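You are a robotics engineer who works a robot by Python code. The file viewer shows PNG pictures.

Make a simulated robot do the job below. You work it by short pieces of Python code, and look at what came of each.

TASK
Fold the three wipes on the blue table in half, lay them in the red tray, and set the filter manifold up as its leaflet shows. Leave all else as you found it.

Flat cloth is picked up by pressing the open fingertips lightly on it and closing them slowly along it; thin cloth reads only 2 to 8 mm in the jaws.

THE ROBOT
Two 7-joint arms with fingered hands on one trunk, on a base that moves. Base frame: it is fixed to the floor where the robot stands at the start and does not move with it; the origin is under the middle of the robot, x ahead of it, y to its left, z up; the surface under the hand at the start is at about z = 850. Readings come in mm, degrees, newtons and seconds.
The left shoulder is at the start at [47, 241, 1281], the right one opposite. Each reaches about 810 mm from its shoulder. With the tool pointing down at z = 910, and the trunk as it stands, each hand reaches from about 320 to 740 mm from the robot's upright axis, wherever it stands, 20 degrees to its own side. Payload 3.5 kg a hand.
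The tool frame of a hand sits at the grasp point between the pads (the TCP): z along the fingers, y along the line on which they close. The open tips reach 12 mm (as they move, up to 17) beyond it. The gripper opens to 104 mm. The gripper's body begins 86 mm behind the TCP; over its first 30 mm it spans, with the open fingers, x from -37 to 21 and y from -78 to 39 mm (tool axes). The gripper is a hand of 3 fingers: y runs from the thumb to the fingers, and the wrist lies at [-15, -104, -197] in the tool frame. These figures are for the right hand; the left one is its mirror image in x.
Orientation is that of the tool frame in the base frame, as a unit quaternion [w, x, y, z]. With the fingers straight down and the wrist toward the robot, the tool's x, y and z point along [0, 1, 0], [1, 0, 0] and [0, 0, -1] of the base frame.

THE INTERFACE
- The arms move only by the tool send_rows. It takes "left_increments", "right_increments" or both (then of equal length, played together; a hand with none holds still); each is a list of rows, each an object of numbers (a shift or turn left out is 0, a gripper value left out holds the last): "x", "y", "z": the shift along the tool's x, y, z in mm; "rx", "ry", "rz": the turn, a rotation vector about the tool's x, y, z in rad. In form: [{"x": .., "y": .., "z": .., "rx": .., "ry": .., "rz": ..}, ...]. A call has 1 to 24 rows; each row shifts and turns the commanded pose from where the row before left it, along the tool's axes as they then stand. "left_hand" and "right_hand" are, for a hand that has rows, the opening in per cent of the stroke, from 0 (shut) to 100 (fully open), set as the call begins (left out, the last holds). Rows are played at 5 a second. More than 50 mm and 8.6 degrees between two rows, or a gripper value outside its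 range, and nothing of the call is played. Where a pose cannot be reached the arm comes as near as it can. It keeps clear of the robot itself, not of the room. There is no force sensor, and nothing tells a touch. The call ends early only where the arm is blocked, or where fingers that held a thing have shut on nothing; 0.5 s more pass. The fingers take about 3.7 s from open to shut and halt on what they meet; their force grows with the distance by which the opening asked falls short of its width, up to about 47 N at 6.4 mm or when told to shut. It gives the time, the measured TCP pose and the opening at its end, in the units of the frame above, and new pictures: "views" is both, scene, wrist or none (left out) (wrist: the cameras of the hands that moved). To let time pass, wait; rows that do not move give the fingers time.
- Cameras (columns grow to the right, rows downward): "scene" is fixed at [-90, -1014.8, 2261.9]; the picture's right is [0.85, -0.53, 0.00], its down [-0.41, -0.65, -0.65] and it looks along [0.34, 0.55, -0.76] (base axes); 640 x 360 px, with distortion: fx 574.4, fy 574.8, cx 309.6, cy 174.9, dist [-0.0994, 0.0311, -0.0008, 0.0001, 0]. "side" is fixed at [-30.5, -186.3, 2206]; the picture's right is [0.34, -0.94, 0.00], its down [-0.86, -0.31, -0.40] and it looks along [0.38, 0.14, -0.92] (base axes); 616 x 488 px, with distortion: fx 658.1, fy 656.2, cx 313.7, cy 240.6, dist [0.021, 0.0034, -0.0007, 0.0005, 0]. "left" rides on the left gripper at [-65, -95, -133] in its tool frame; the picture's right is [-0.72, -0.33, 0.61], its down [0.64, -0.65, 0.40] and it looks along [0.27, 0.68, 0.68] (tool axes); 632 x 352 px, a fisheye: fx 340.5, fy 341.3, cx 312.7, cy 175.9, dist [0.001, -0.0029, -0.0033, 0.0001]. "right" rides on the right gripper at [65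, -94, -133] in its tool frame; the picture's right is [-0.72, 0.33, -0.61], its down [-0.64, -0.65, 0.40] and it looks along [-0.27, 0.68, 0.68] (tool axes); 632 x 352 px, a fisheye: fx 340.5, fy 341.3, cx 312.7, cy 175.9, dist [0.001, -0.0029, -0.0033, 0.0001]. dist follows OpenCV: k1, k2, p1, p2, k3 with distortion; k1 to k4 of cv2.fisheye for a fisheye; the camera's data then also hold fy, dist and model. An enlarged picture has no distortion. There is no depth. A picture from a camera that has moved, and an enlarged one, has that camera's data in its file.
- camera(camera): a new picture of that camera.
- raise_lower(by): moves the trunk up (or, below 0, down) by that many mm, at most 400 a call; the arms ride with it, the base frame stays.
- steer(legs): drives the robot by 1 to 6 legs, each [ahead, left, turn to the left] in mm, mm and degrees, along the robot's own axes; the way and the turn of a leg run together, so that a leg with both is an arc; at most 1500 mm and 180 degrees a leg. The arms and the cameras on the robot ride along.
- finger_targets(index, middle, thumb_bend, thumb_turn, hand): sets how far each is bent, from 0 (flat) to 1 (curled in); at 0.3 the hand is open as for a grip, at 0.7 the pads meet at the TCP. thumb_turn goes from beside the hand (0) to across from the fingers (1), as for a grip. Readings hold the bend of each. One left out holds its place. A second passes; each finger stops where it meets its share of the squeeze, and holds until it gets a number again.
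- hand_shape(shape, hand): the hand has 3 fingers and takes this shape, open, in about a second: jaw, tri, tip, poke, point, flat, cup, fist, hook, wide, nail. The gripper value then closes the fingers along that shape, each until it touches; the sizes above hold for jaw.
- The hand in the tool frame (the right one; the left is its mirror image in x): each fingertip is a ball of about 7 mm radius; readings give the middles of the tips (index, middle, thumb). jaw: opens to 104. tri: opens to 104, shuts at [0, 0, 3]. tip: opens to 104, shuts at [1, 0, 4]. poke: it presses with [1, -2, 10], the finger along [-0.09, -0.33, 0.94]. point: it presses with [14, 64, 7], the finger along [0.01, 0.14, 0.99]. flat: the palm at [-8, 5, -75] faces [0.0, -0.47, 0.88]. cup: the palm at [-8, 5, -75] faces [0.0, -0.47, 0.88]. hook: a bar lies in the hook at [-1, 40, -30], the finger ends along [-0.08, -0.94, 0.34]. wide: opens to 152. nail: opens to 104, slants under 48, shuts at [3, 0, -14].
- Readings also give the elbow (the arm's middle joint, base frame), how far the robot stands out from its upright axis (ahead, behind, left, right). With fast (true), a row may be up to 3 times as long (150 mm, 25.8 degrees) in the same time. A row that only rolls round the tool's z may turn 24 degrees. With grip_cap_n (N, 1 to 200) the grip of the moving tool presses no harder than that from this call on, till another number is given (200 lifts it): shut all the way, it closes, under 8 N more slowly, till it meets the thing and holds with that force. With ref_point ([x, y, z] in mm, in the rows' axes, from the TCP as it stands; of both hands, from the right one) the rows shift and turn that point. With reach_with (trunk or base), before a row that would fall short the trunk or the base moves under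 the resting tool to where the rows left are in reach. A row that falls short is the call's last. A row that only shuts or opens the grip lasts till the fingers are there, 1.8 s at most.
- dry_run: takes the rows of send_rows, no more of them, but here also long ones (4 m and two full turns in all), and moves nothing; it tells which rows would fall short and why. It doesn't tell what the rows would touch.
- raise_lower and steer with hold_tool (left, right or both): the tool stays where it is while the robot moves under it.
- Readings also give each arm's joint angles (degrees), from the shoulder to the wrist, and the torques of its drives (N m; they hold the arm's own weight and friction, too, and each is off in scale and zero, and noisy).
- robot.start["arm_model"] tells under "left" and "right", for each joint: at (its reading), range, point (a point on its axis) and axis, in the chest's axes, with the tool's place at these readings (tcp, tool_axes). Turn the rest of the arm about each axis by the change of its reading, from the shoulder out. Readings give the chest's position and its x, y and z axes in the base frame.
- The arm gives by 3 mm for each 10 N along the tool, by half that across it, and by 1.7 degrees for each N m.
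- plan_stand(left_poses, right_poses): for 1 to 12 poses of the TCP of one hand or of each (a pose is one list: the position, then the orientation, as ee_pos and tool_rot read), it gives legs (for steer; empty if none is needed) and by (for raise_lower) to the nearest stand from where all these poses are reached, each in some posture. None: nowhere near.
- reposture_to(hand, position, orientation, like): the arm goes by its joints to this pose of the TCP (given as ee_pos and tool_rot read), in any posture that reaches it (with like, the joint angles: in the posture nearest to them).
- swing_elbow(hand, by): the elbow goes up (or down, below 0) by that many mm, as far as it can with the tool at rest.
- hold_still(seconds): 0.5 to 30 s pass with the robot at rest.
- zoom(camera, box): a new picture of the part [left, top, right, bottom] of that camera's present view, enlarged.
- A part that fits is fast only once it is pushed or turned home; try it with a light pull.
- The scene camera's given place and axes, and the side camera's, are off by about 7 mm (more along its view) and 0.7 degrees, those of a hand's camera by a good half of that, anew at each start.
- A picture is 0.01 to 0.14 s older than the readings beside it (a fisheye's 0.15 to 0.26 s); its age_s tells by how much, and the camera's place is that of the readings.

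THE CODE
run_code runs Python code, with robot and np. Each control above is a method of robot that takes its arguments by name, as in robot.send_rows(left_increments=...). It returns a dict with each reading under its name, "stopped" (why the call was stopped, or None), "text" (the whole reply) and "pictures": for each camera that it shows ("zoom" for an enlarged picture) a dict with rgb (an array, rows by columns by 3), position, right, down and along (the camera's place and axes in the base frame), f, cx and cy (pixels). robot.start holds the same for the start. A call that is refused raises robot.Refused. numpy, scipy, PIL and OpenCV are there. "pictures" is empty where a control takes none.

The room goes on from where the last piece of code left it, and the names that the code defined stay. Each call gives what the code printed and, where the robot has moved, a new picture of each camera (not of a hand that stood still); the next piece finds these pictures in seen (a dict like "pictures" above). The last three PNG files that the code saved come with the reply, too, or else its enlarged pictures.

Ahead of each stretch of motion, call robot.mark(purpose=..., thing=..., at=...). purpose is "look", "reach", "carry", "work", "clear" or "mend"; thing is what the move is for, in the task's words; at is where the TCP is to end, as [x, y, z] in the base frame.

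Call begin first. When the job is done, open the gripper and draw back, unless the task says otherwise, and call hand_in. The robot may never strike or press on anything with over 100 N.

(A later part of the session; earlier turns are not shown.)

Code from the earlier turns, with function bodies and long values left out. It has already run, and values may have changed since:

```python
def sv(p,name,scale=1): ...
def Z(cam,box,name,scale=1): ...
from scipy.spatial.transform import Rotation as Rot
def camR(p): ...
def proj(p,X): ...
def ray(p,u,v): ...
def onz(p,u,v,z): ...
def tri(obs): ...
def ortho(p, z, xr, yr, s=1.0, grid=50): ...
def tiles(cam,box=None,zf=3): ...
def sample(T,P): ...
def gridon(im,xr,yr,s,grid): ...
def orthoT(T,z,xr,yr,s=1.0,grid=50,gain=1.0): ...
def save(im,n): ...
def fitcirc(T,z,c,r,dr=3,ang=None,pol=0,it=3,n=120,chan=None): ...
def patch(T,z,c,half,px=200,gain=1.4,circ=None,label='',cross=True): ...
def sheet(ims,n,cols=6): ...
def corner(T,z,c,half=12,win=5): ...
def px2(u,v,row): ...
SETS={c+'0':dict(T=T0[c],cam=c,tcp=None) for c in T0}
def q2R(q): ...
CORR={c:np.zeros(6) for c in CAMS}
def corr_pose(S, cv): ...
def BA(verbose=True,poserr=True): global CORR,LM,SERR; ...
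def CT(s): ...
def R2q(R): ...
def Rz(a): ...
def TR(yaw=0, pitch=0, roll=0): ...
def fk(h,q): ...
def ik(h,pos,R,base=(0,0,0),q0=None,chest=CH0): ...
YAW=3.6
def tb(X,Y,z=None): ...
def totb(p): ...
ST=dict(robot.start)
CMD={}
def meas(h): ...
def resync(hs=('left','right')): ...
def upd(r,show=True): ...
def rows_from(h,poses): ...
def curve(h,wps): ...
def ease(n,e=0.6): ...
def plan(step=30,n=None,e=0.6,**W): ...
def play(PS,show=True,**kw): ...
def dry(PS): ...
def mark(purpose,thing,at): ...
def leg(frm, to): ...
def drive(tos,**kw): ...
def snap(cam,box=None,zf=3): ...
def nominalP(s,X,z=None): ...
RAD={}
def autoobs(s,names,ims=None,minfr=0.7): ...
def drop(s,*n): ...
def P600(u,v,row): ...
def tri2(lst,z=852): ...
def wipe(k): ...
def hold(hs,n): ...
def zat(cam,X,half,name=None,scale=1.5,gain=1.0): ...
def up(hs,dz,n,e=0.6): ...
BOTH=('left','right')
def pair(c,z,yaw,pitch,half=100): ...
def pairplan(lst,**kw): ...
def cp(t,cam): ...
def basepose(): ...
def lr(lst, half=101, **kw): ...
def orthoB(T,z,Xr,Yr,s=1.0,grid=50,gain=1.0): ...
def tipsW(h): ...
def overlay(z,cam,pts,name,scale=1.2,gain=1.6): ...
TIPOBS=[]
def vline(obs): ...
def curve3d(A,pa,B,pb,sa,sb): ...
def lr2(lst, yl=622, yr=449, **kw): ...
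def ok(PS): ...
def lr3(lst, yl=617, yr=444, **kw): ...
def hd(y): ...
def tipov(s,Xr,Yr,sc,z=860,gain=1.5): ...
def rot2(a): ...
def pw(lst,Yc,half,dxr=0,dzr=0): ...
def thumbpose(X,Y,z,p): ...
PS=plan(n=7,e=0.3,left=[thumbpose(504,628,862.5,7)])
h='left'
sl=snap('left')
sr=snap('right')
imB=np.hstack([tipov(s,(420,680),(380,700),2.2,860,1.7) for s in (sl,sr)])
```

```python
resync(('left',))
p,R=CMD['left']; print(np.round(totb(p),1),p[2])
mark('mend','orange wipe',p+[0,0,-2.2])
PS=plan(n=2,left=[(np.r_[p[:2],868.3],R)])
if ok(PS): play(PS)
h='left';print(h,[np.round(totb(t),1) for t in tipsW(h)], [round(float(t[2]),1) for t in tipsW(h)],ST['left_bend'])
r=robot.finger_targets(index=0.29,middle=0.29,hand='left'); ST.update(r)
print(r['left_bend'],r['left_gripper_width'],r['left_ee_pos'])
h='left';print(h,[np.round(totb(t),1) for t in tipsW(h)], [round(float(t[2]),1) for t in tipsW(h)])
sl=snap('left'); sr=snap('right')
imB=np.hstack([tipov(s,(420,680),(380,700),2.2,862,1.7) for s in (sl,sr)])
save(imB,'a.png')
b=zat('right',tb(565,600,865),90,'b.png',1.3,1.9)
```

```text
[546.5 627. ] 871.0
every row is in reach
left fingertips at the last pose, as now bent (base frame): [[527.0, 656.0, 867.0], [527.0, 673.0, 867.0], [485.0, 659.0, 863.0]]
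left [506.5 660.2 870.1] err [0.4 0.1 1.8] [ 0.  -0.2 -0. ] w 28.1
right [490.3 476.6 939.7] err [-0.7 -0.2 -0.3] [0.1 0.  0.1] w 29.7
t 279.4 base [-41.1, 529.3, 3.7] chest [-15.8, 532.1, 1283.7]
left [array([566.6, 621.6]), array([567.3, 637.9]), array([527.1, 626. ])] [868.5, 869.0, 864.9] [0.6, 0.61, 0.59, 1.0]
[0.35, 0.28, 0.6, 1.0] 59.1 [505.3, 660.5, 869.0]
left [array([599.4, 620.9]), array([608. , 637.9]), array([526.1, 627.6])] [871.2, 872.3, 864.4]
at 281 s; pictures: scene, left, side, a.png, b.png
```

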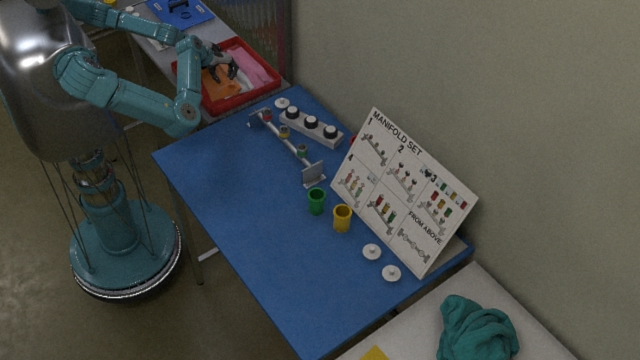

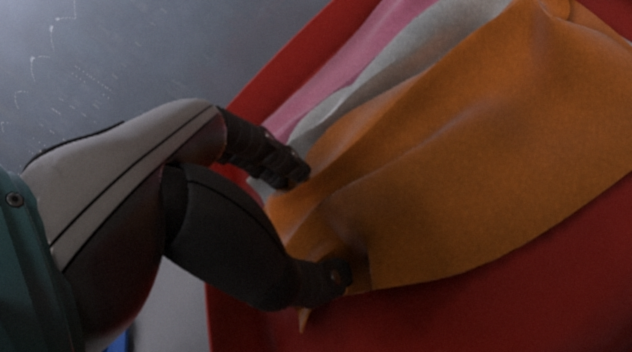

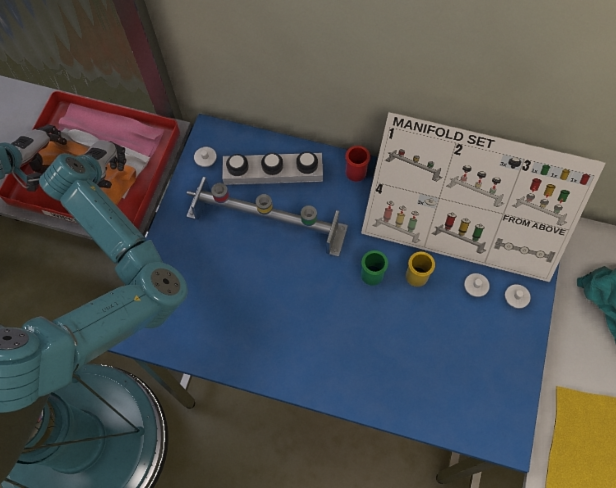

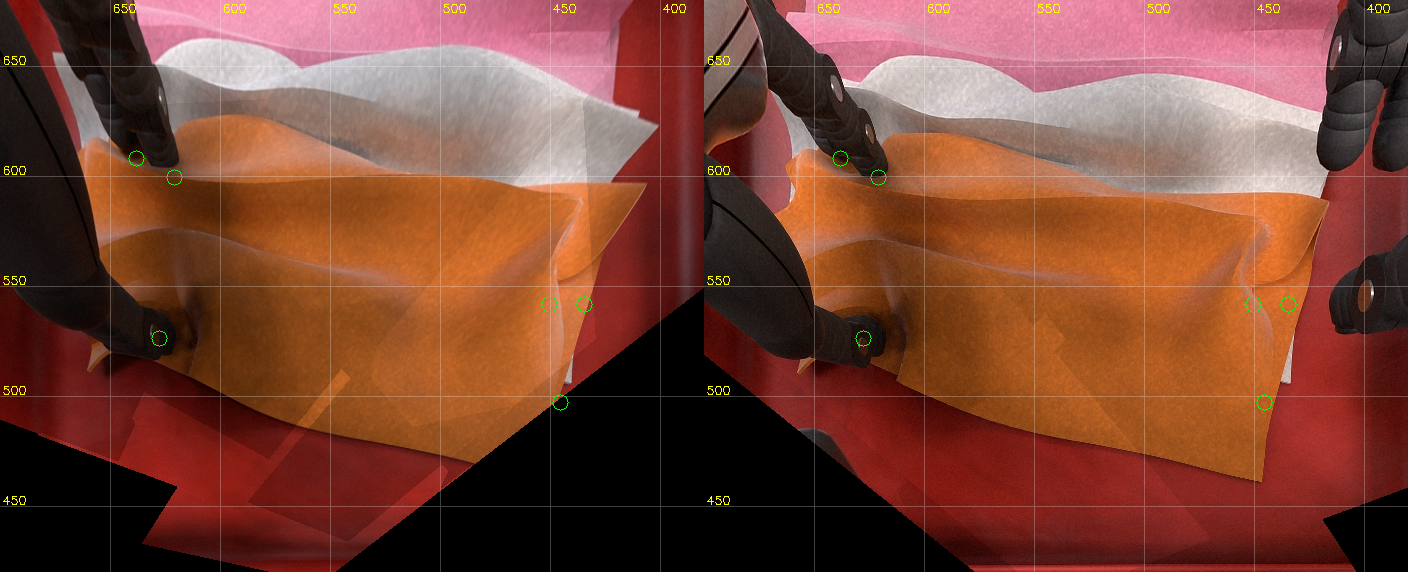

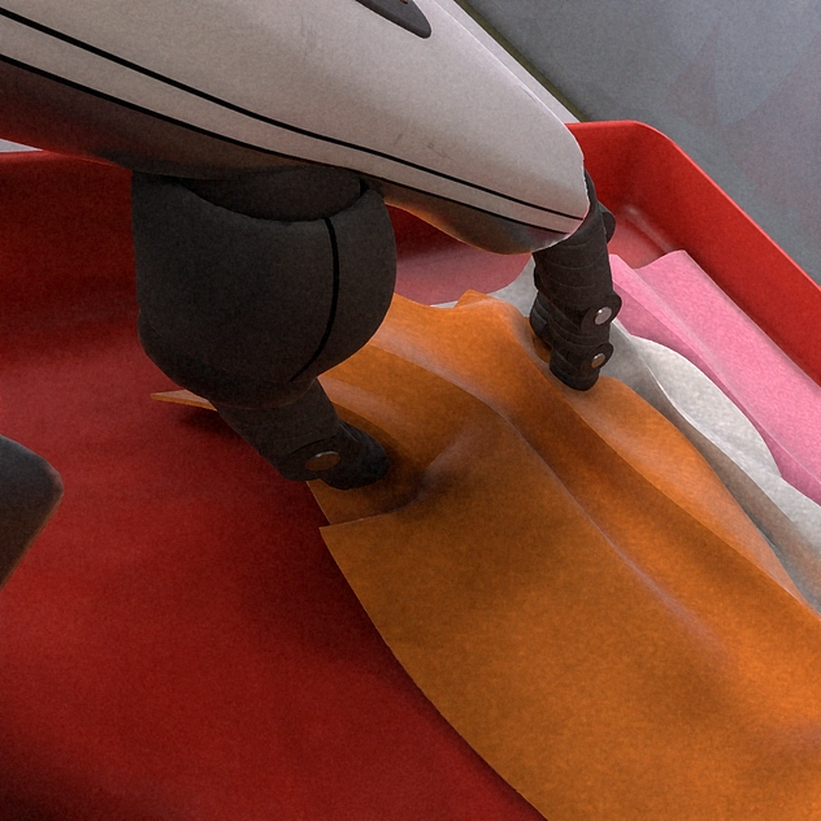

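```python
mark('clear','orange wipe',tb(480,650,960))
p,R=CMD['left']
PS=plan(n=8,left=[(p+[0,0,35],R),(tb(505,640,935),TR(YAW,5)),(tb(450,660,965),TR(YAW,5))],right=[(tb(505,440,945),TR(YAW,3)),(tb(450,425,965),TR(YAW,5))])
if ok(PS): play(PS)
sl=snap('left'); sr=snap('right')
imB=np.hstack([orthoB(CT(s),862,(420,730),(380,700),s=2.2,grid=50,gain=1.5) for s in (sl,sr)])
save(imB,'a.png')
c=zat('side',tb(580,540,860),170,'c.png',1.3,1.4)
a=zat('scene',tb(570,520,870),140,'b.png',1.4,1.4)
```

```text
every row is in reach
left fingertips at the last pose, as now bent (base frame): [[464.0, 685.0, 967.0], [469.0, 702.0, 966.0], [388.0, 686.0, 960.0]]
right fingertips at the last pose, as now bent (base frame): [[444.0, 459.0, 963.0], [445.0, 442.0, 963.0], [399.0, 451.0, 960.0]]
left [406.8 687.2 964.7] err [-0.9  0.2 -0.3] [-0.1 -0.2 -0. ] w 64.4
right [421.9 452.2 965.1] err [-0.5 -0.2  0.1] [-0.3  0.2  0.1] w 29.7
t 282.9 base [-41.1, 529.3, 3.7] chest [-15.3, 532.1, 1283.4]
at 283 s; pictures: scene, right, left, side, a.png, c.png, b.png
```

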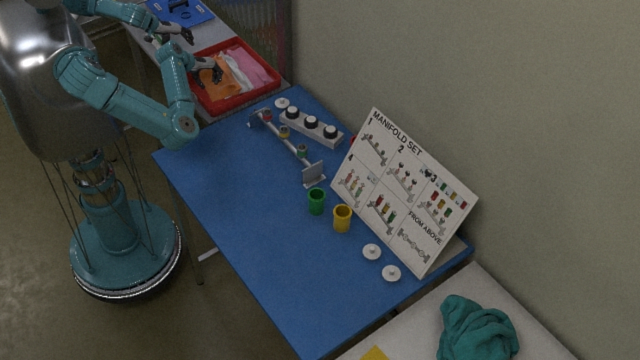

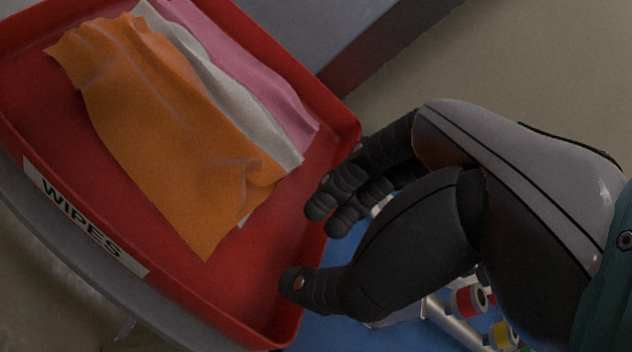

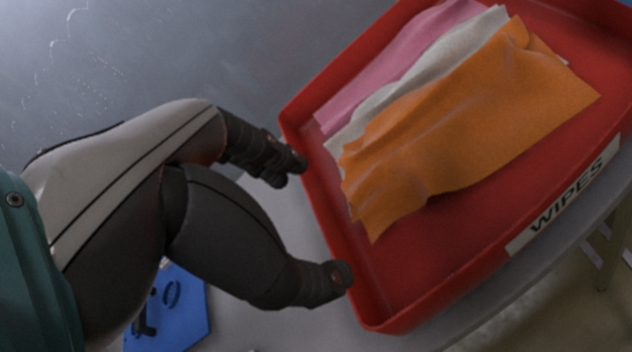

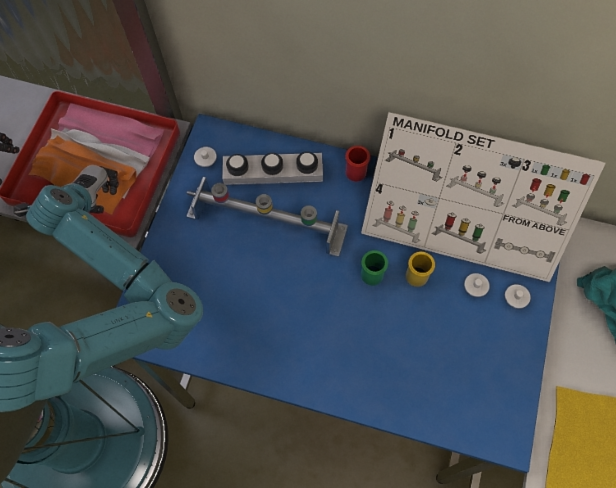

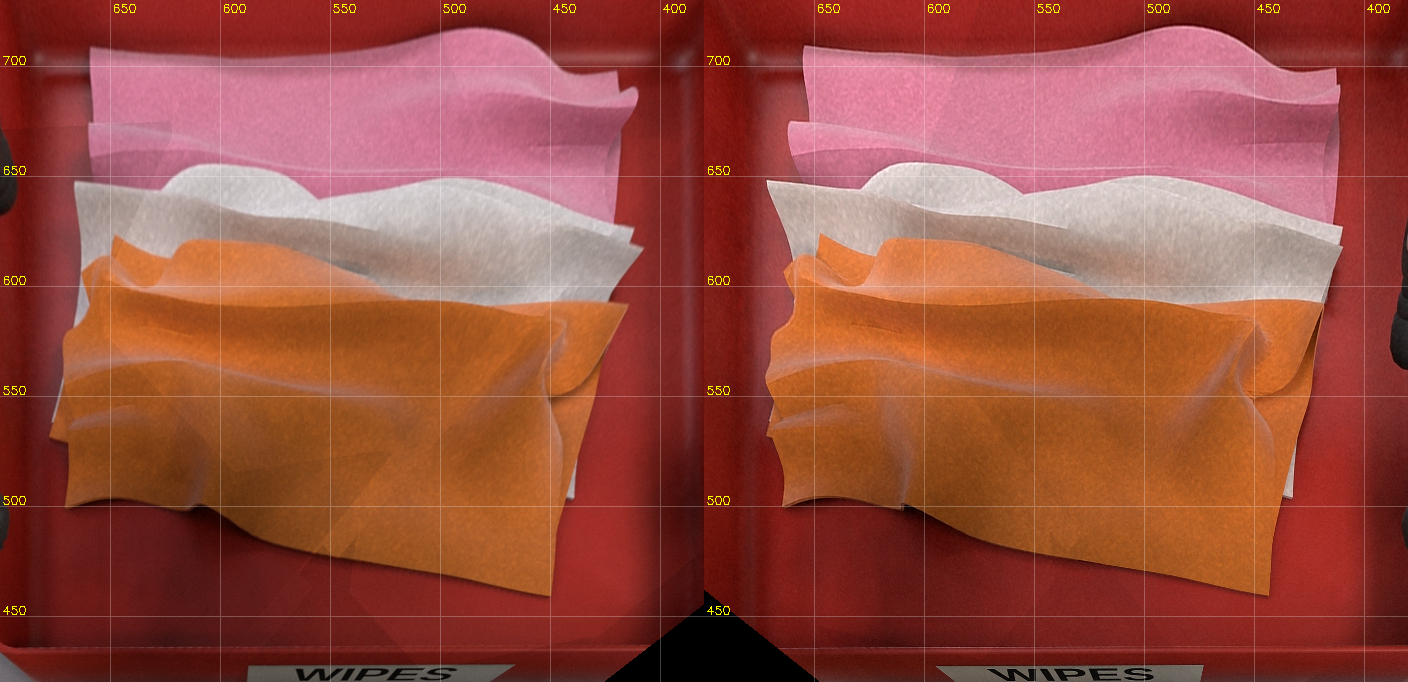

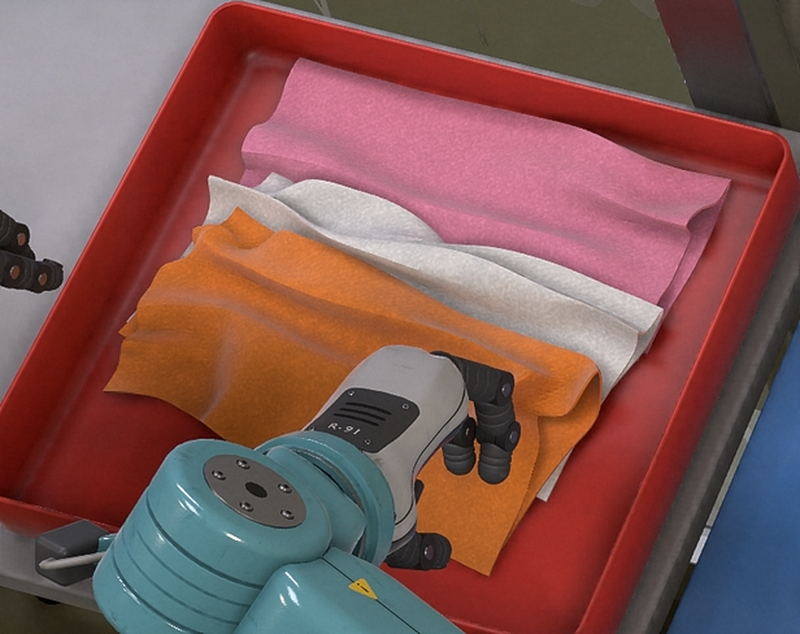

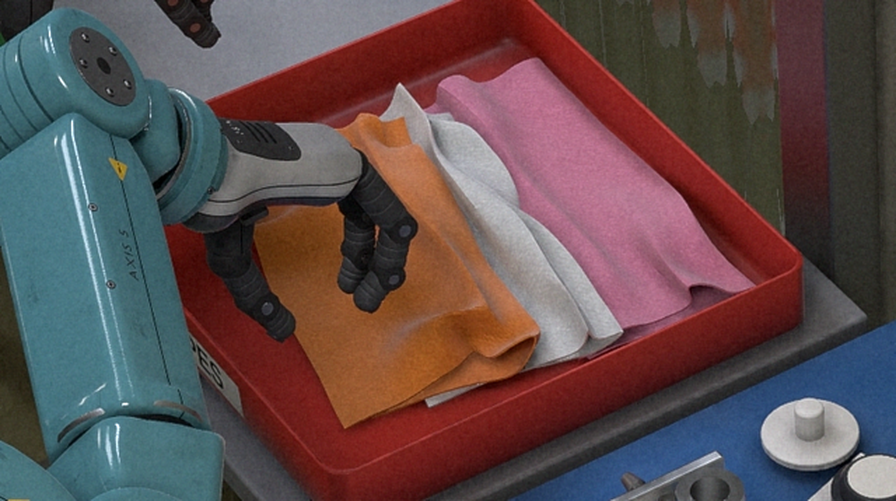

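```python
print(ST['left_fingertips'],ST['left_bend'])
th=np.array(ST['left_fingertips'][2])
mark('mend','orange wipe',thumbpose(531,648,862.5,17)[0])
PS=plan(n=7,left=[thumbpose(492,650,905,14),thumbpose(509,648,876,17),thumbpose(509,648,862.8,17)])
if ok(PS): play(PS)
h='left';print(h,[np.round(totb(t),1) for t in tipsW(h)], [round(float(t[2]),1) for t in tipsW(h)])
PS=plan(n=5,e=0.3,left=[thumbpose(531,648,862.8,17)])
if ok(PS): play(PS)
h='left';print(h,[np.round(totb(t),1) for t in tipsW(h)], [round(float(t[2]),1) for t in tipsW(h)])
mark('clear','orange wipe',tb(450,660,965))
PS=plan(n=7,left=[thumbpose(533,648,895,16),(tb(505,650,940),TR(YAW,10)),(tb(450,660,965),TR(YAW,5))])
if ok(PS): play(PS)
sl=snap('left'); sr=snap('right')
imB=np.hstack([orthoB(CT(s),862,(420,730),(380,700),s=2.2,grid=50,gain=1.5) for s in (sl,sr)])
save(imB,'a.png')
c=zat('side',tb(580,540,860),170,'c.png',1.3,1.4)
```

```text
[[-5.4, 57.9, 3.2], [10.5, 62.1, 4.2], [0.5, -20.7, 3.4]] [0.3, 0.28, 0.5, 1.0]
every row is in reach
left fingertips at the last pose, as now bent (base frame): [[543.0, 677.0, 886.0], [546.0, 694.0, 887.0], [467.0, 678.0, 863.0]]
left [485.9 679.7 872.5] err [-0.2  0.3  0.4] [-0.2  0.1 -0. ] w 64.7
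right [421.8 452.4 965.4] err [-0.6 -0.   0.4] [-0.3  0.2  0.1] w 29.7
t 284.7 base [-41.2, 529.3, 3.7] chest [-15.6, 532.1, 1283.3]
left [array([585.1, 641.4]), array([588.3, 658.4]), array([509.5, 648.7])] [885.8, 886.5, 863.2]
every row is in reach
left fingertips at the last pose, as now bent (base frame): [[565.0, 679.0, 887.0], [567.0, 696.0, 886.0], [490.0, 680.0, 863.0]]
left [508.  681.1 872.4] err [-0.1  0.4  0.3] [-0.2  0.2  0.1] w 65.0
right [421.8 452.3 965.3] err [-0.6 -0.1  0.3] [-0.3  0.2  0.1] w 29.7
t 286.0 base [-41.2, 529.3, 3.7] chest [-15.6, 532.0, 1283.3]
left [array([607.8, 642.6]), array([610.4, 658.5]), array([531.6, 648.7])] [887.6, 886.2, 863.2]
every row is in reach
left fingertips at the last pose, as now bent (base frame): [[468.0, 685.0, 968.0], [469.0, 702.0, 966.0], [388.0, 686.0, 960.0]]
left [407.5 687.4 964.6] err [-0.2  0.4 -0.4] [ 0.  -0.2 -0. ] w 65.7
right [422.  452.3 965.3] err [-0.4 -0.1  0.3] [-0.3  0.2  0.1] w 29.7
t 287.8 base [-41.1, 529.3, 3.7] chest [-15.4, 532.1, 1283.3]
at 288 s; pictures: scene, side, a.png, c.png
```

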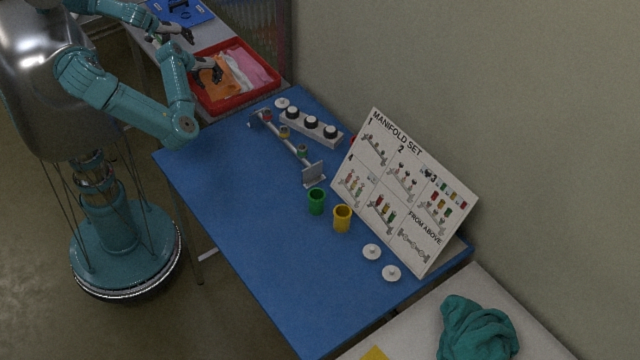

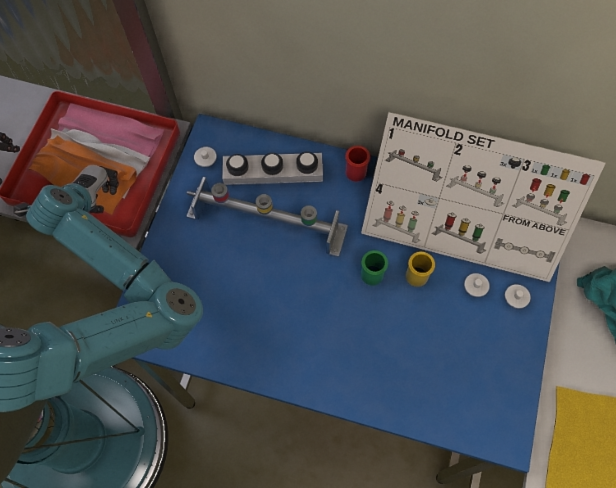

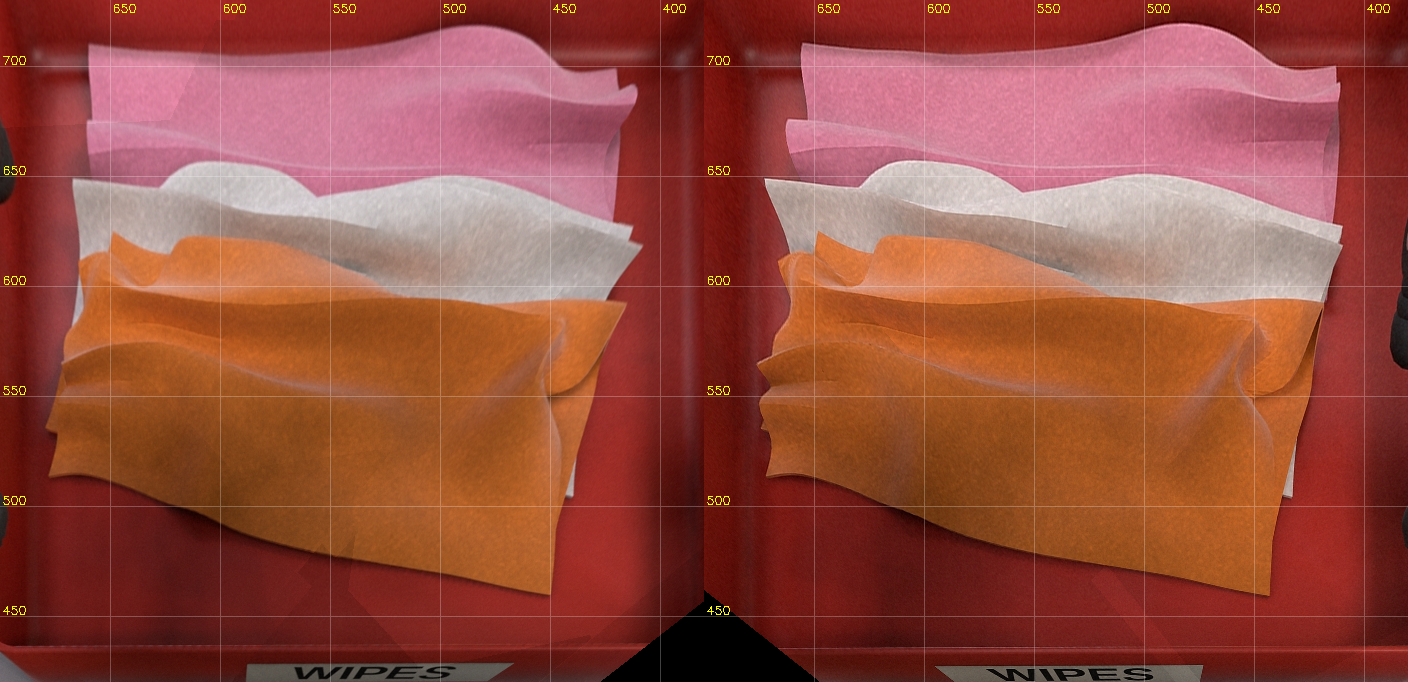

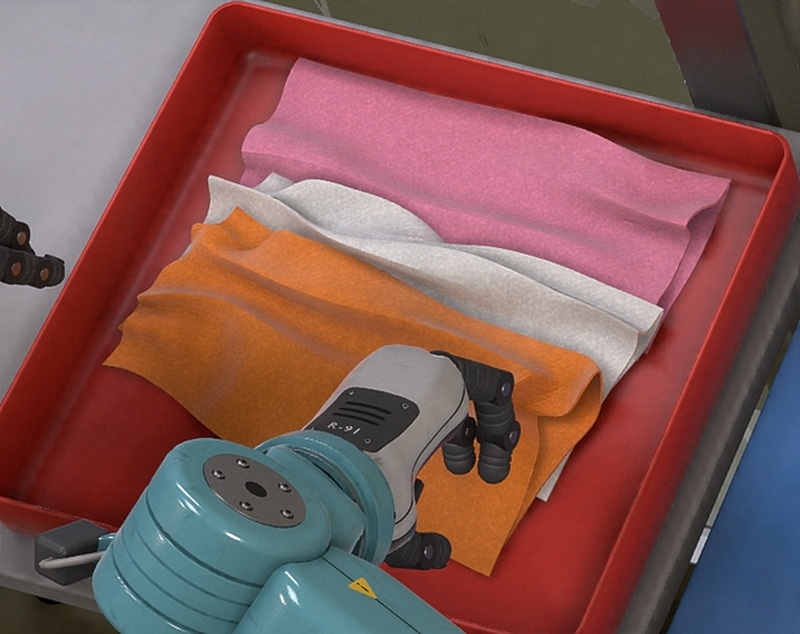

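```python
a=Z('side',[360,105,500,250],'a.png',1.3)
b=Z('side',[470,140,610,285],'b.png',1.3)
c=Z('side',[180,130,390,260],'c.png',1.6)
```

```text
at 288 s; pictures: a.png, b.png, c.png
```

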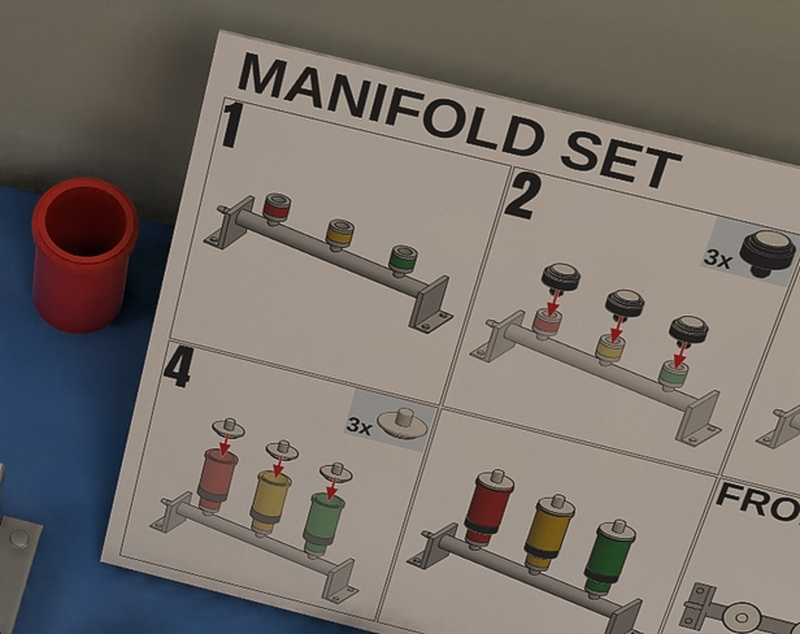

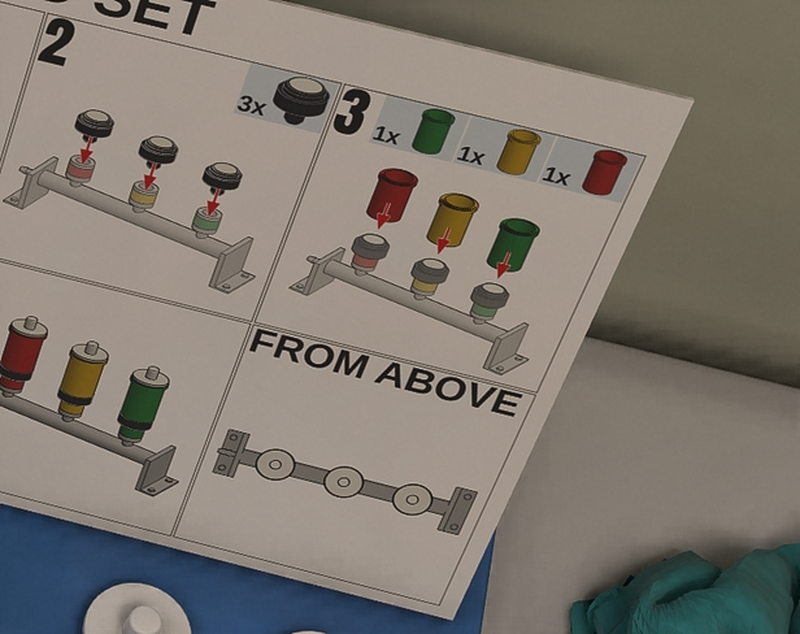

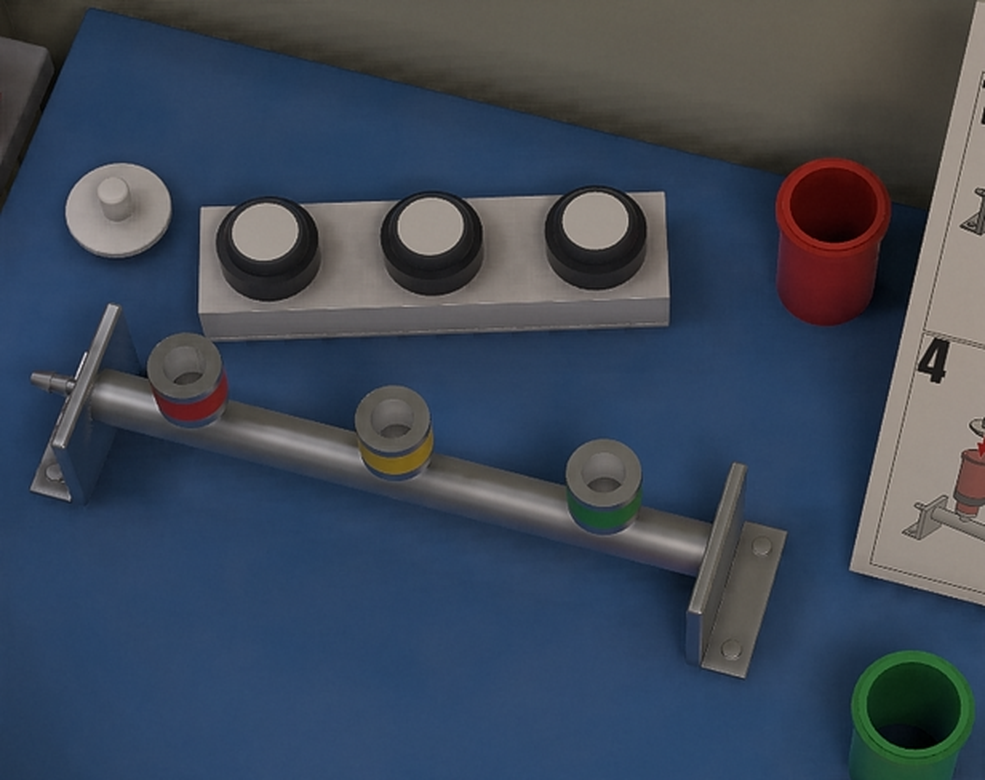

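```python
b=(*tb(0,-120),YAW)
print(b)
r=ik('left',tb(649,203,891),TR(YAW,0),base=b); print(r)
print([ (j.get('range'),j.get('at')) for j in robot.start['arm_model']['left']['joints']] if 'joints' in robot.start['arm_model']['left'] else robot.start['arm_model']['left'])
print({k:(np.round(v,3) if not isinstance(v,dict) else v) for k,v in CORR.items()})
print({k:np.round(v,1) for k,v in LM.items()}); print(RAD)
print(TIPOBS[:2], len(TIPOBS))
s=SETS['left26']; print(type(s), s.keys() if hasattr(s,'keys') else len(s))
t=CT('left26'); print(type(t), len(t), t[0].keys() if hasattr(t[0],'keys') else None)
```

```text
(np.float64(7.534862343517605), np.float64(-119.7632074113926), 3.6)
(array([ 47.,  13.,  -2.,  54.,  15., -60.,  -6.]), 0.0, [array([  43.39227127,   56.33578907, 1280.608     ]), array([  39.18530646,  123.20357987, 1280.608     ]), array([  97.42973598,  146.66318136, 1215.3647423 ]), array([ 254.53137911,  201.61352215, 1082.49870522]), array([ 344.29230241,  221.70972949, 1065.26448799]), array([ 529.74870241,  251.85907444, 1088.19138233]), array([ 562.86070925,  253.99245763, 1044.34686103])])
{'at': [11.49, 40.57, 27.73, 107.6, 47.02, -91.83, -8.08], 'range': [[-66.0, 170.0], [-23.0, 147.0], [-147.0, 147.0], [2.0, 144.0], [-164.0, 164.0], [-115.0, 115.0], [-172.0, 172.0]], 'point': [[20.0, 173.5, 0.0], [20.0, 240.5, 0.0], [33.7, 299.4, -67.4], [88.8, 446.8, -210.9], [164.4, 480.2, -167.0], [301.4, 506.7, -39.1], [337.7, 506.7, -80.4]], 'axis': [[0.0, -1.0, 0.0], [0.98, 0.0, 0.1992], [-0.1513, -0.6504, 0.7444], [0.5706, -0.6724, -0.4715], [-0.7236, -0.1402, -0.6758], [0.1049, -0.9901, 0.0931], [-0.6587, 0.0009, 0.7524]], 'slides': [False, False, False, False, False, False, False], 'tcp': [420.0, 491.4, -228.1], 'tool_axes': [[0.0008, 1.0, -0.0006], [0.9973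, -0.0008, 0.0732], [0.0732, -0.0006, -0.9973]]}
{'side': array([ 4.017e+00,  1.314e+00,  4.110e-01,  2.000e-03,  1.000e-03,
       -0.000e+00]), 'scene': array([-2.711e+00, -2.051e+00,  6.046e+00, -3.000e-03, -5.000e-03,
        1.000e-03]), 'left': array([-0.647, -0.994, -0.599, -0.001,  0.007,  0.002]), 'right': array([ 0.297,  1.634,  2.589,  0.   ,  0.   , -0.004])}
{'d1': array([635.2, 243.2, 903. ]), 'd2': array([665.2, 168.6, 903. ]), 'd3': array([695.1,  94. , 903.2]), 'gFL': array([424.2, 348.6, 851.1]), 'gFR': array([440.7,  98.5, 851. ]), 'gNL': array([170.8, 334.2, 851. ]), 'gNR': array([187.8,  84.6, 851. ]), 'lfL': array([580.7, -76.8, 855.8]), 'lfR': array([ 608.7, -497.8,  854.9]), 'mfL': array([488.7, 313.1, 851. ]), 'mfR': array([512.8, -47.1, 851.3]), 'oFL': array([ 462.4, -241.6,  851. ]), 'oFR': array([ 481.5, -491.7,  851. ]), 'oNL': array([ 209.2, -258.1,  851. ]), 'oNR': array([ 228.6, -507.9,  851. ]), 'pFL': array([450.3,  46.6, 850.9]), 'pFR': array([ 454.1, -203.7,  851. ]), 'pNL': array([197.1,  45.8, 851. ]), 'pNR': array([ 200.9, -204.8,  851. ]), 'pg': array([547.2,  35.5, 949.4]), 'pr': array([533.7, 235.9, 949.3]), 'py': array([540.4, 135.6, 949.5]), 'tFL': array([758.4, 400.7, 846.4])}
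{'d1': 16.2, 'd2': 16.2, 'd3': 16.2, 'pr': 17.07, 'py': 17.07, 'pg': 17.07}
[('left', {'position': array([ 440.9,  593.2, 1003.7]), 'right': array([-0.2349, -0.7512, -0.6169]), 'down': array([-0.7194,  0.5612, -0.4093]), 'along': array([ 0.6537,  0.3477, -0.6722]), 'f': 1030.3, 'cx': 250.3, 'cy': 62.9, 'age_s': 0.193, 'rgb': array([[[ 18,  13,  11],
        [ 17,  12,  10],
        [ 16,  10,   9],
        ...,
        [109,  64,  82],
        [109,  66,  83],
        [108,  64,  82]],

       [[ 18,  13,  11],
        [ 18,  13,  12],
        [ 18,  12,  12],
        ...,
        [112,  67,  84],
        [109,  65,  83],
        [108,  65,  82]],

       [[ 18,  13,  11],
        [ 19,  14,  12],
        [ 18,  12,  13],
        ...,
        [111,  67,  84],
        [110,  66,  84],
        [110,  66,  83]],

       ...,

       [[ 71,  15,  11],
        [ 71,  13,   9],
        [ 69,  13,   9],
        ...,
        [ 89,  19,  15],
        [ 88,  19,  15],
        [ 87,  19,  14]],

       [[ 69,  14,  10],
        [ 69,  14,   9],
        [ 70,  15,  10],
        ...,
        [ 89,  21,  16],
        [ 88,  20,  15],
        [ 87,  19,  14]],

       [[ 69,  13,   8],
        [ 68,  14,   8],
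        [ 69,  14,   9],
        ...,
        [ 88,  21,  15],
        [ 90,  23,  18],
        [ 89,  20,  16]]], shape=(632, 632, 3), dtype=uint8)}, (array([527.2, 669.5, 872.1]), array([[-0.1185702 ,  0.99291098,  0.00830051],
       [ 0.99294296,  0.11854621,  0.0033266 ],
       [ 0.00231903,  0.00863637, -0.99996002]])), [(268.33333333333337, 155.83333333333334), (200.0, 210.83333333333334)], [[-5.5, 22.4, 5.1], [11.4, 22.4, 3.9], [0.0, -23.3, 1.9]]), ('right', {'position': array([ 455.3,  520.3, 1002.6]), 'right': array([ 0.4055, -0.6723,  0.6194]), 'down': array([-0.5658, -0.7168, -0.4075]), 'along': array([ 0.7179, -0.1853, -0.671 ]), 'f': 1031.8, 'cx': 382.9, 'cy': 66.0, 'age_s': 0.161, 'rgb': array([[[114,  67,  83],
        [117,  70,  85],
        [116,  67,  83],
        ...,
        [ 23,  11,  14],
        [ 19,   8,  10],
        [ 17,   8,   9]],

       [[118,  69,  84],
        [119,  70,  86],
        [116,  68,  84],
        ...,
        [ 20,   9,  12],
        [ 18,   8,  10],
        [ 18,   8,   9]],

       [[118,  68,  85],
        [120,  69,  87],
        [120,  69,  87],
        ...,
        [ 21,  10,  12],
        [ 20,  10,  10],
        [ 18,   8,   9]],

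       ...,

       [[ 93,  33,  31],
        [ 92,  30,  29],
        [ 96,  32,  31],
        ...,
        [ 52,   9,   8],
        [ 49,   7,   6],
        [ 46,   4,   4]],

       [[ 92,  34,  29],
        [ 94,  33,  32],
        [ 93,  31,  29],
        ...,
        [ 52,  10,   9],
        [ 49,   6,   6],
        [ 46,   4,   2]],

       [[ 92,  33,  29],
        [ 95,  34,  32],
        [ 94,  33,  31],
        ...,
        [ 48,   5,   4],
        [ 49,   5,   6],
        [ 47,   4,   2]]], shape=(632, 632, 3), dtype=uint8)}, (array([557.9, 466.3, 870.9]), array([[-0.12414915,  0.99222594,  0.0086414 ],
       [ 0.99225791,  0.12417313, -0.00229425],
       [-0.00334944,  0.00828967, -0.99996003]])), [(393.33333333333337, 166.66666666666669), (457.5, 220.83333333333334)], [[5.6, 22.5, 4.0], [-11.0, 21.9, 4.2], [-0.3, -24.0, 2.4]])] 2
<class 'dict'> dict_keys(['T', 'cam', 'tcp'])
<class 'list'> 8 dict_keys(['position', 'right', 'down', 'along', 'f', 'cx', 'cy', 'age_s', 'rgb'])
at 288 s; pictures: none, as the robot has not moved
```

```python
def chk(b,lst):
    out=[]
    for nm,h,X,Y,z,yw,pt in lst:
        q,e,P=ik(h,tb(X,Y,z),TR(YAW+yw,pt),base=b)
        out.append(f"{nm}:{e:.0f}/{q[3]:.0f}/{q[5]:.0f}")
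    print(' '.join(out))
L=[('d1','left',649,203,891,0,8),('d2','left',675,127,891,0,8),('d3','left',700,50,891,-5,8),('d3h','left',700,50,990,-5,8),
   ('pr','left',548,202,1010,0,8),('pg','left',548,1,1010,-10,8),
   ('cr','left',726,-61,912,-25,15),('crh','left',726,-61,1000,-25,15),('cr>','left',548,202,1100,0,15),
   ('l3','left',665,294,873,0,5),('l3>','left',548,202,1110,0,5),
   ('cg','right',487,-160,912,0,5),('cg>','right',548,1,1100,20,5),('cy>','right',548,101,1100,30,5),
   ('l1','right',522,-385,873,0,5),('l2','right',520,-473,873,0,5),('l>','right',548,101,1120,30,5)]
for Xb,Yb in [(0,-60),(0,-120),(0,-180),(20,-120)]:
    print(Xb,Yb); chk((*tb(Xb,Yb),YAW),L)
```

```text
0 -60
d1:0/66/-55 d2:0/55/-51 d3:0/32/-41 d3h:0/53/-61 pr:0/109/-87 pg:0/102/-87 cr:22/11/-22 crh:1/12/-33 cr>:0/117/-95 l3:0/45/-49 l3>:0/110/-105 cg:0/108/-83 cg>:0/86/-90 cy>:0/65/-79 l1:0/97/-53 l2:0/89/-44 l>:0/65/-81
0 -120
d1:0/63/-54 d2:0/56/-51 d3:0/39/-44 d3h:0/57/-63 pr:0/107/-85 pg:0/106/-88 cr:10/11/-25 crh:0/36/-46 cr>:0/114/-91 l3:0/30/-44 l3>:0/107/-102 cg:0/102/-86 cg>:0/74/-87 cy>:4/47/-58 l1:0/100/-59 l2:0/95/-50 l>:4/47/-59
0 -180
d1:0/56/-52 d2:0/53/-50 d3:0/40/-44 d3h:0/58/-63 pr:0/101/-82 pg:0/108/-87 cr:3/11/-29 crh:0/42/-51 cr>:0/109/-88 l3:12/11/-36 l3>:0/102/-99 cg:0/93/-87 cg>:0/57/-80 cy>:44/51/-52 l1:0/100/-65 l2:0/99/-57 l>:44/51/-53
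20 -120
d1:0/71/-57 d2:0/64/-55 d3:0/52/-49 d3h:0/66/-67 pr:0/112/-86 pg:0/111/-90 cr:0/29/-35 crh:0/50/-53 cr>:0/119/-93 l3:0/45/-50 l3>:0/112/-104 cg:0/106/-88 cg>:0/80/-90 cy>:0/53/-67 l1:0/104/-60 l2:0/100/-50 l>:0/52/-68
at 288 s; pictures: none, as the robot has not moved
```

```python
L=[('d1','left',649,203,891,5,1.5),('d2','left',675,127,891,0,1.5),('d3','left',700,50,891,-8,1.5),('d3h','left',700,50,990,-8,1.5),
   ('pr','left',548,202,1010,0,1.5),('pg','left',548,1,1010,-10,1.5),
   ('cr','left',726,-61,912,-20,15),('cr25','left',726,-61,912,-20,22),
   ('l3','left',665,294,873,10,1.5),('l3>','left',548,202,1110,0,1.5),
   ('cg>','right',548,1,1100,25,1.5),('cy>','right',548,101,1100,35,1.5),('l>','right',548,101,1120,35,1.5)]
for Xb,Yb in [(10,-95),(20,-95),(30,-95),(25,-70)]:
    print(Xb,Yb); chk((*tb(Xb,Yb),YAW),L)
poses=lambda h:[list(tb(X,Y,z))+list(np.roll(Rot.from_matrix(TR(YAW+yw,pt)).as_quat(),1)) for nm,hh,X,Y,z,yw,pt in L if hh==h and nm!='cr25']
from scipy.spatial.transform import Rotation as Rot
r=robot.plan_stand(left_poses=[[float(x) for x in p] for p in poses('left')],right_poses=[[float(x) for x in p] for p in poses('right')])
print(r['text'])
print(ST['robot x, y, heading'])
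a=zat('scene',np.array([-41,529,750.]),330,'a.png',1.5,1.5)
```

```text
10 -95
d1:0/64/-62 d2:0/53/-58 d3:0/30/-47 d3h:0/50/-67 pr:0/106/-93 pg:0/102/-95 cr:4/11/-23 cr25:0/28/-23 l3:0/43/-51 l3>:0/108/-108 cg>:0/79/-89 cy>:0/52/-74 l>:0/51/-75
20 -95
d1:0/67/-64 d2:0/58/-60 d3:0/39/-52 d3h:0/56/-70 pr:0/108/-94 pg:0/105/-96 cr:0/26/-31 cr25:0/37/-28 l3:0/49/-54 l3>:0/110/-109 cg>:0/82/-91 cy>:0/56/-77 l>:0/56/-78
30 -95
d1:0/71/-65 d2:0/62/-62 d3:0/46/-55 d3h:0/61/-72 pr:0/111/-95 pg:0/108/-97 cr:0/37/-36 cr25:0/44/-31 l3:0/54/-56 l3>:0/113/-110 cg>:0/84/-93 cy>:0/60/-79 l>:0/59/-81
25 -70
d1:0/70/-65 d2:0/60/-61 d3:0/40/-52 d3h:0/57/-71 pr:0/111/-95 pg:0/104/-96 cr:0/23/-29 cr25:0/36/-26 l3:0/55/-56 l3>:0/113/-111 cg>:0/88/-93 cy>:0/66/-82 l>:0/65/-84
legs: [[75.0, -525.0, 0.0]]
by: -100.0
[-41.1, 529.3, 3.7]
at 288 s; pictures: scene, side, a.png
```

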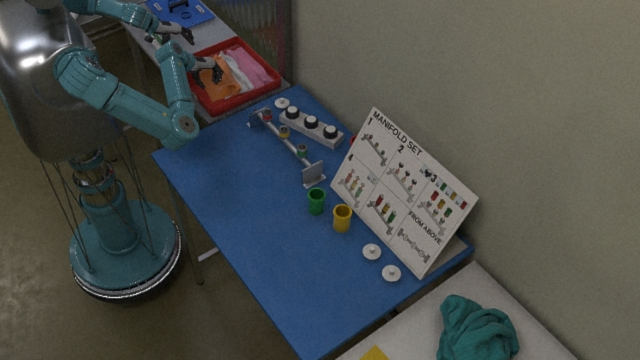

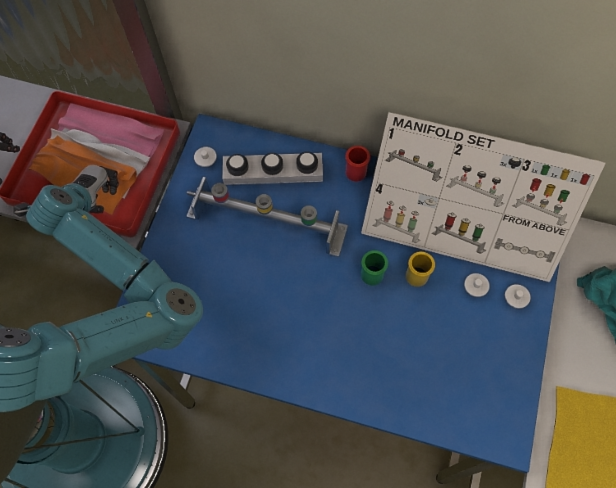

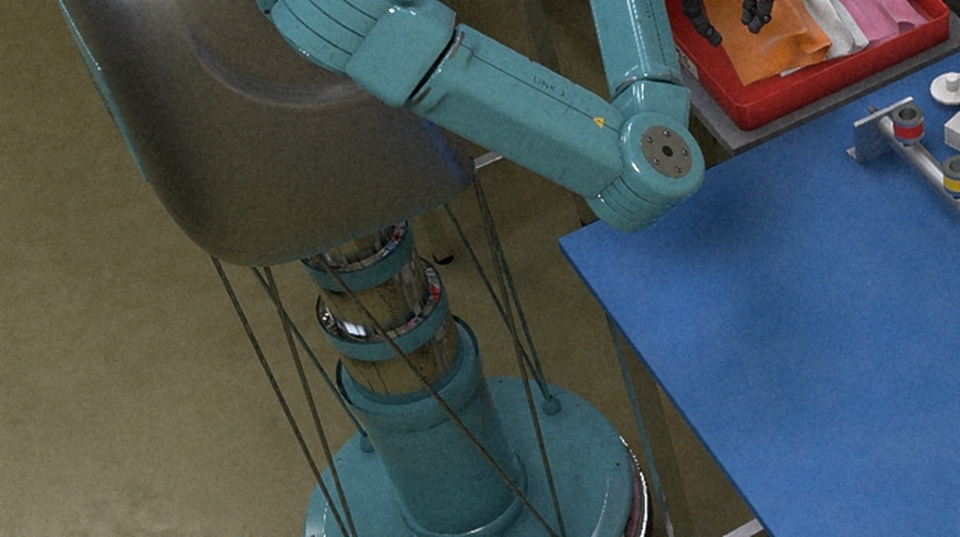

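```python
mark('reach','filter base',tb(649,203,940))
PS=plan(n=4,left=[(tb(440,680,1015),TR(YAW,3))],right=[(tb(425,420,1015),TR(YAW+10,3))])
if ok(PS): play(PS,left_hand=72,right_hand=72,show=False)
drive([(*tb(-95,380),YAW),(*tb(-100,150),YAW),(*tb(14,-95),YAW)])
print(ST['stopped'], totb(np.r_[ST['robot x, y, heading'][:2],0]))
for h in BOTH: print(h,np.round(totb(meas(h)[0]),1),meas(h)[0][2])
sl=snap('left'); sr=snap('right')
save(orthoB(CT(sl),949.4,(480,760),(-120,320),s=2.2,grid=50,gain=1.4),'a.png')
save(orthoB(CT(sr),925,(420,800),(-350,100),s=2.0,grid=50,gain=1.4),'b.png')
```

```text
every row is in reach
left fingertips at the last pose, as now bent (base frame): [[456.0, 704.0, 1016.0], [457.0, 721.0, 1014.0], [375.0, 705.0, 1011.0]]
right fingertips at the last pose, as now bent (base frame): [[418.0, 456.0, 1012.0], [422.0, 440.0, 1012.0], [375.0, 440.0, 1011.0]]
left [ 461.9   70.2 1014.7] err [0. 0. 0.] [0. 0. 0.] w 74.2
right [ 460.9 -190.8 1014.7] err [0. 0. 0.] [0. 0. 0.] w 73.9
t 293.8 base [23.5, -101.6, 3.1] chest [49.0, -100.0, 1283.3]
None [  17.07411133 -102.87509282]
left [465.4  41.1] 1014.7
right [ 448.  -219.4] 1014.7
at 294 s; pictures: scene, right, left, side, a.png, b.png
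```

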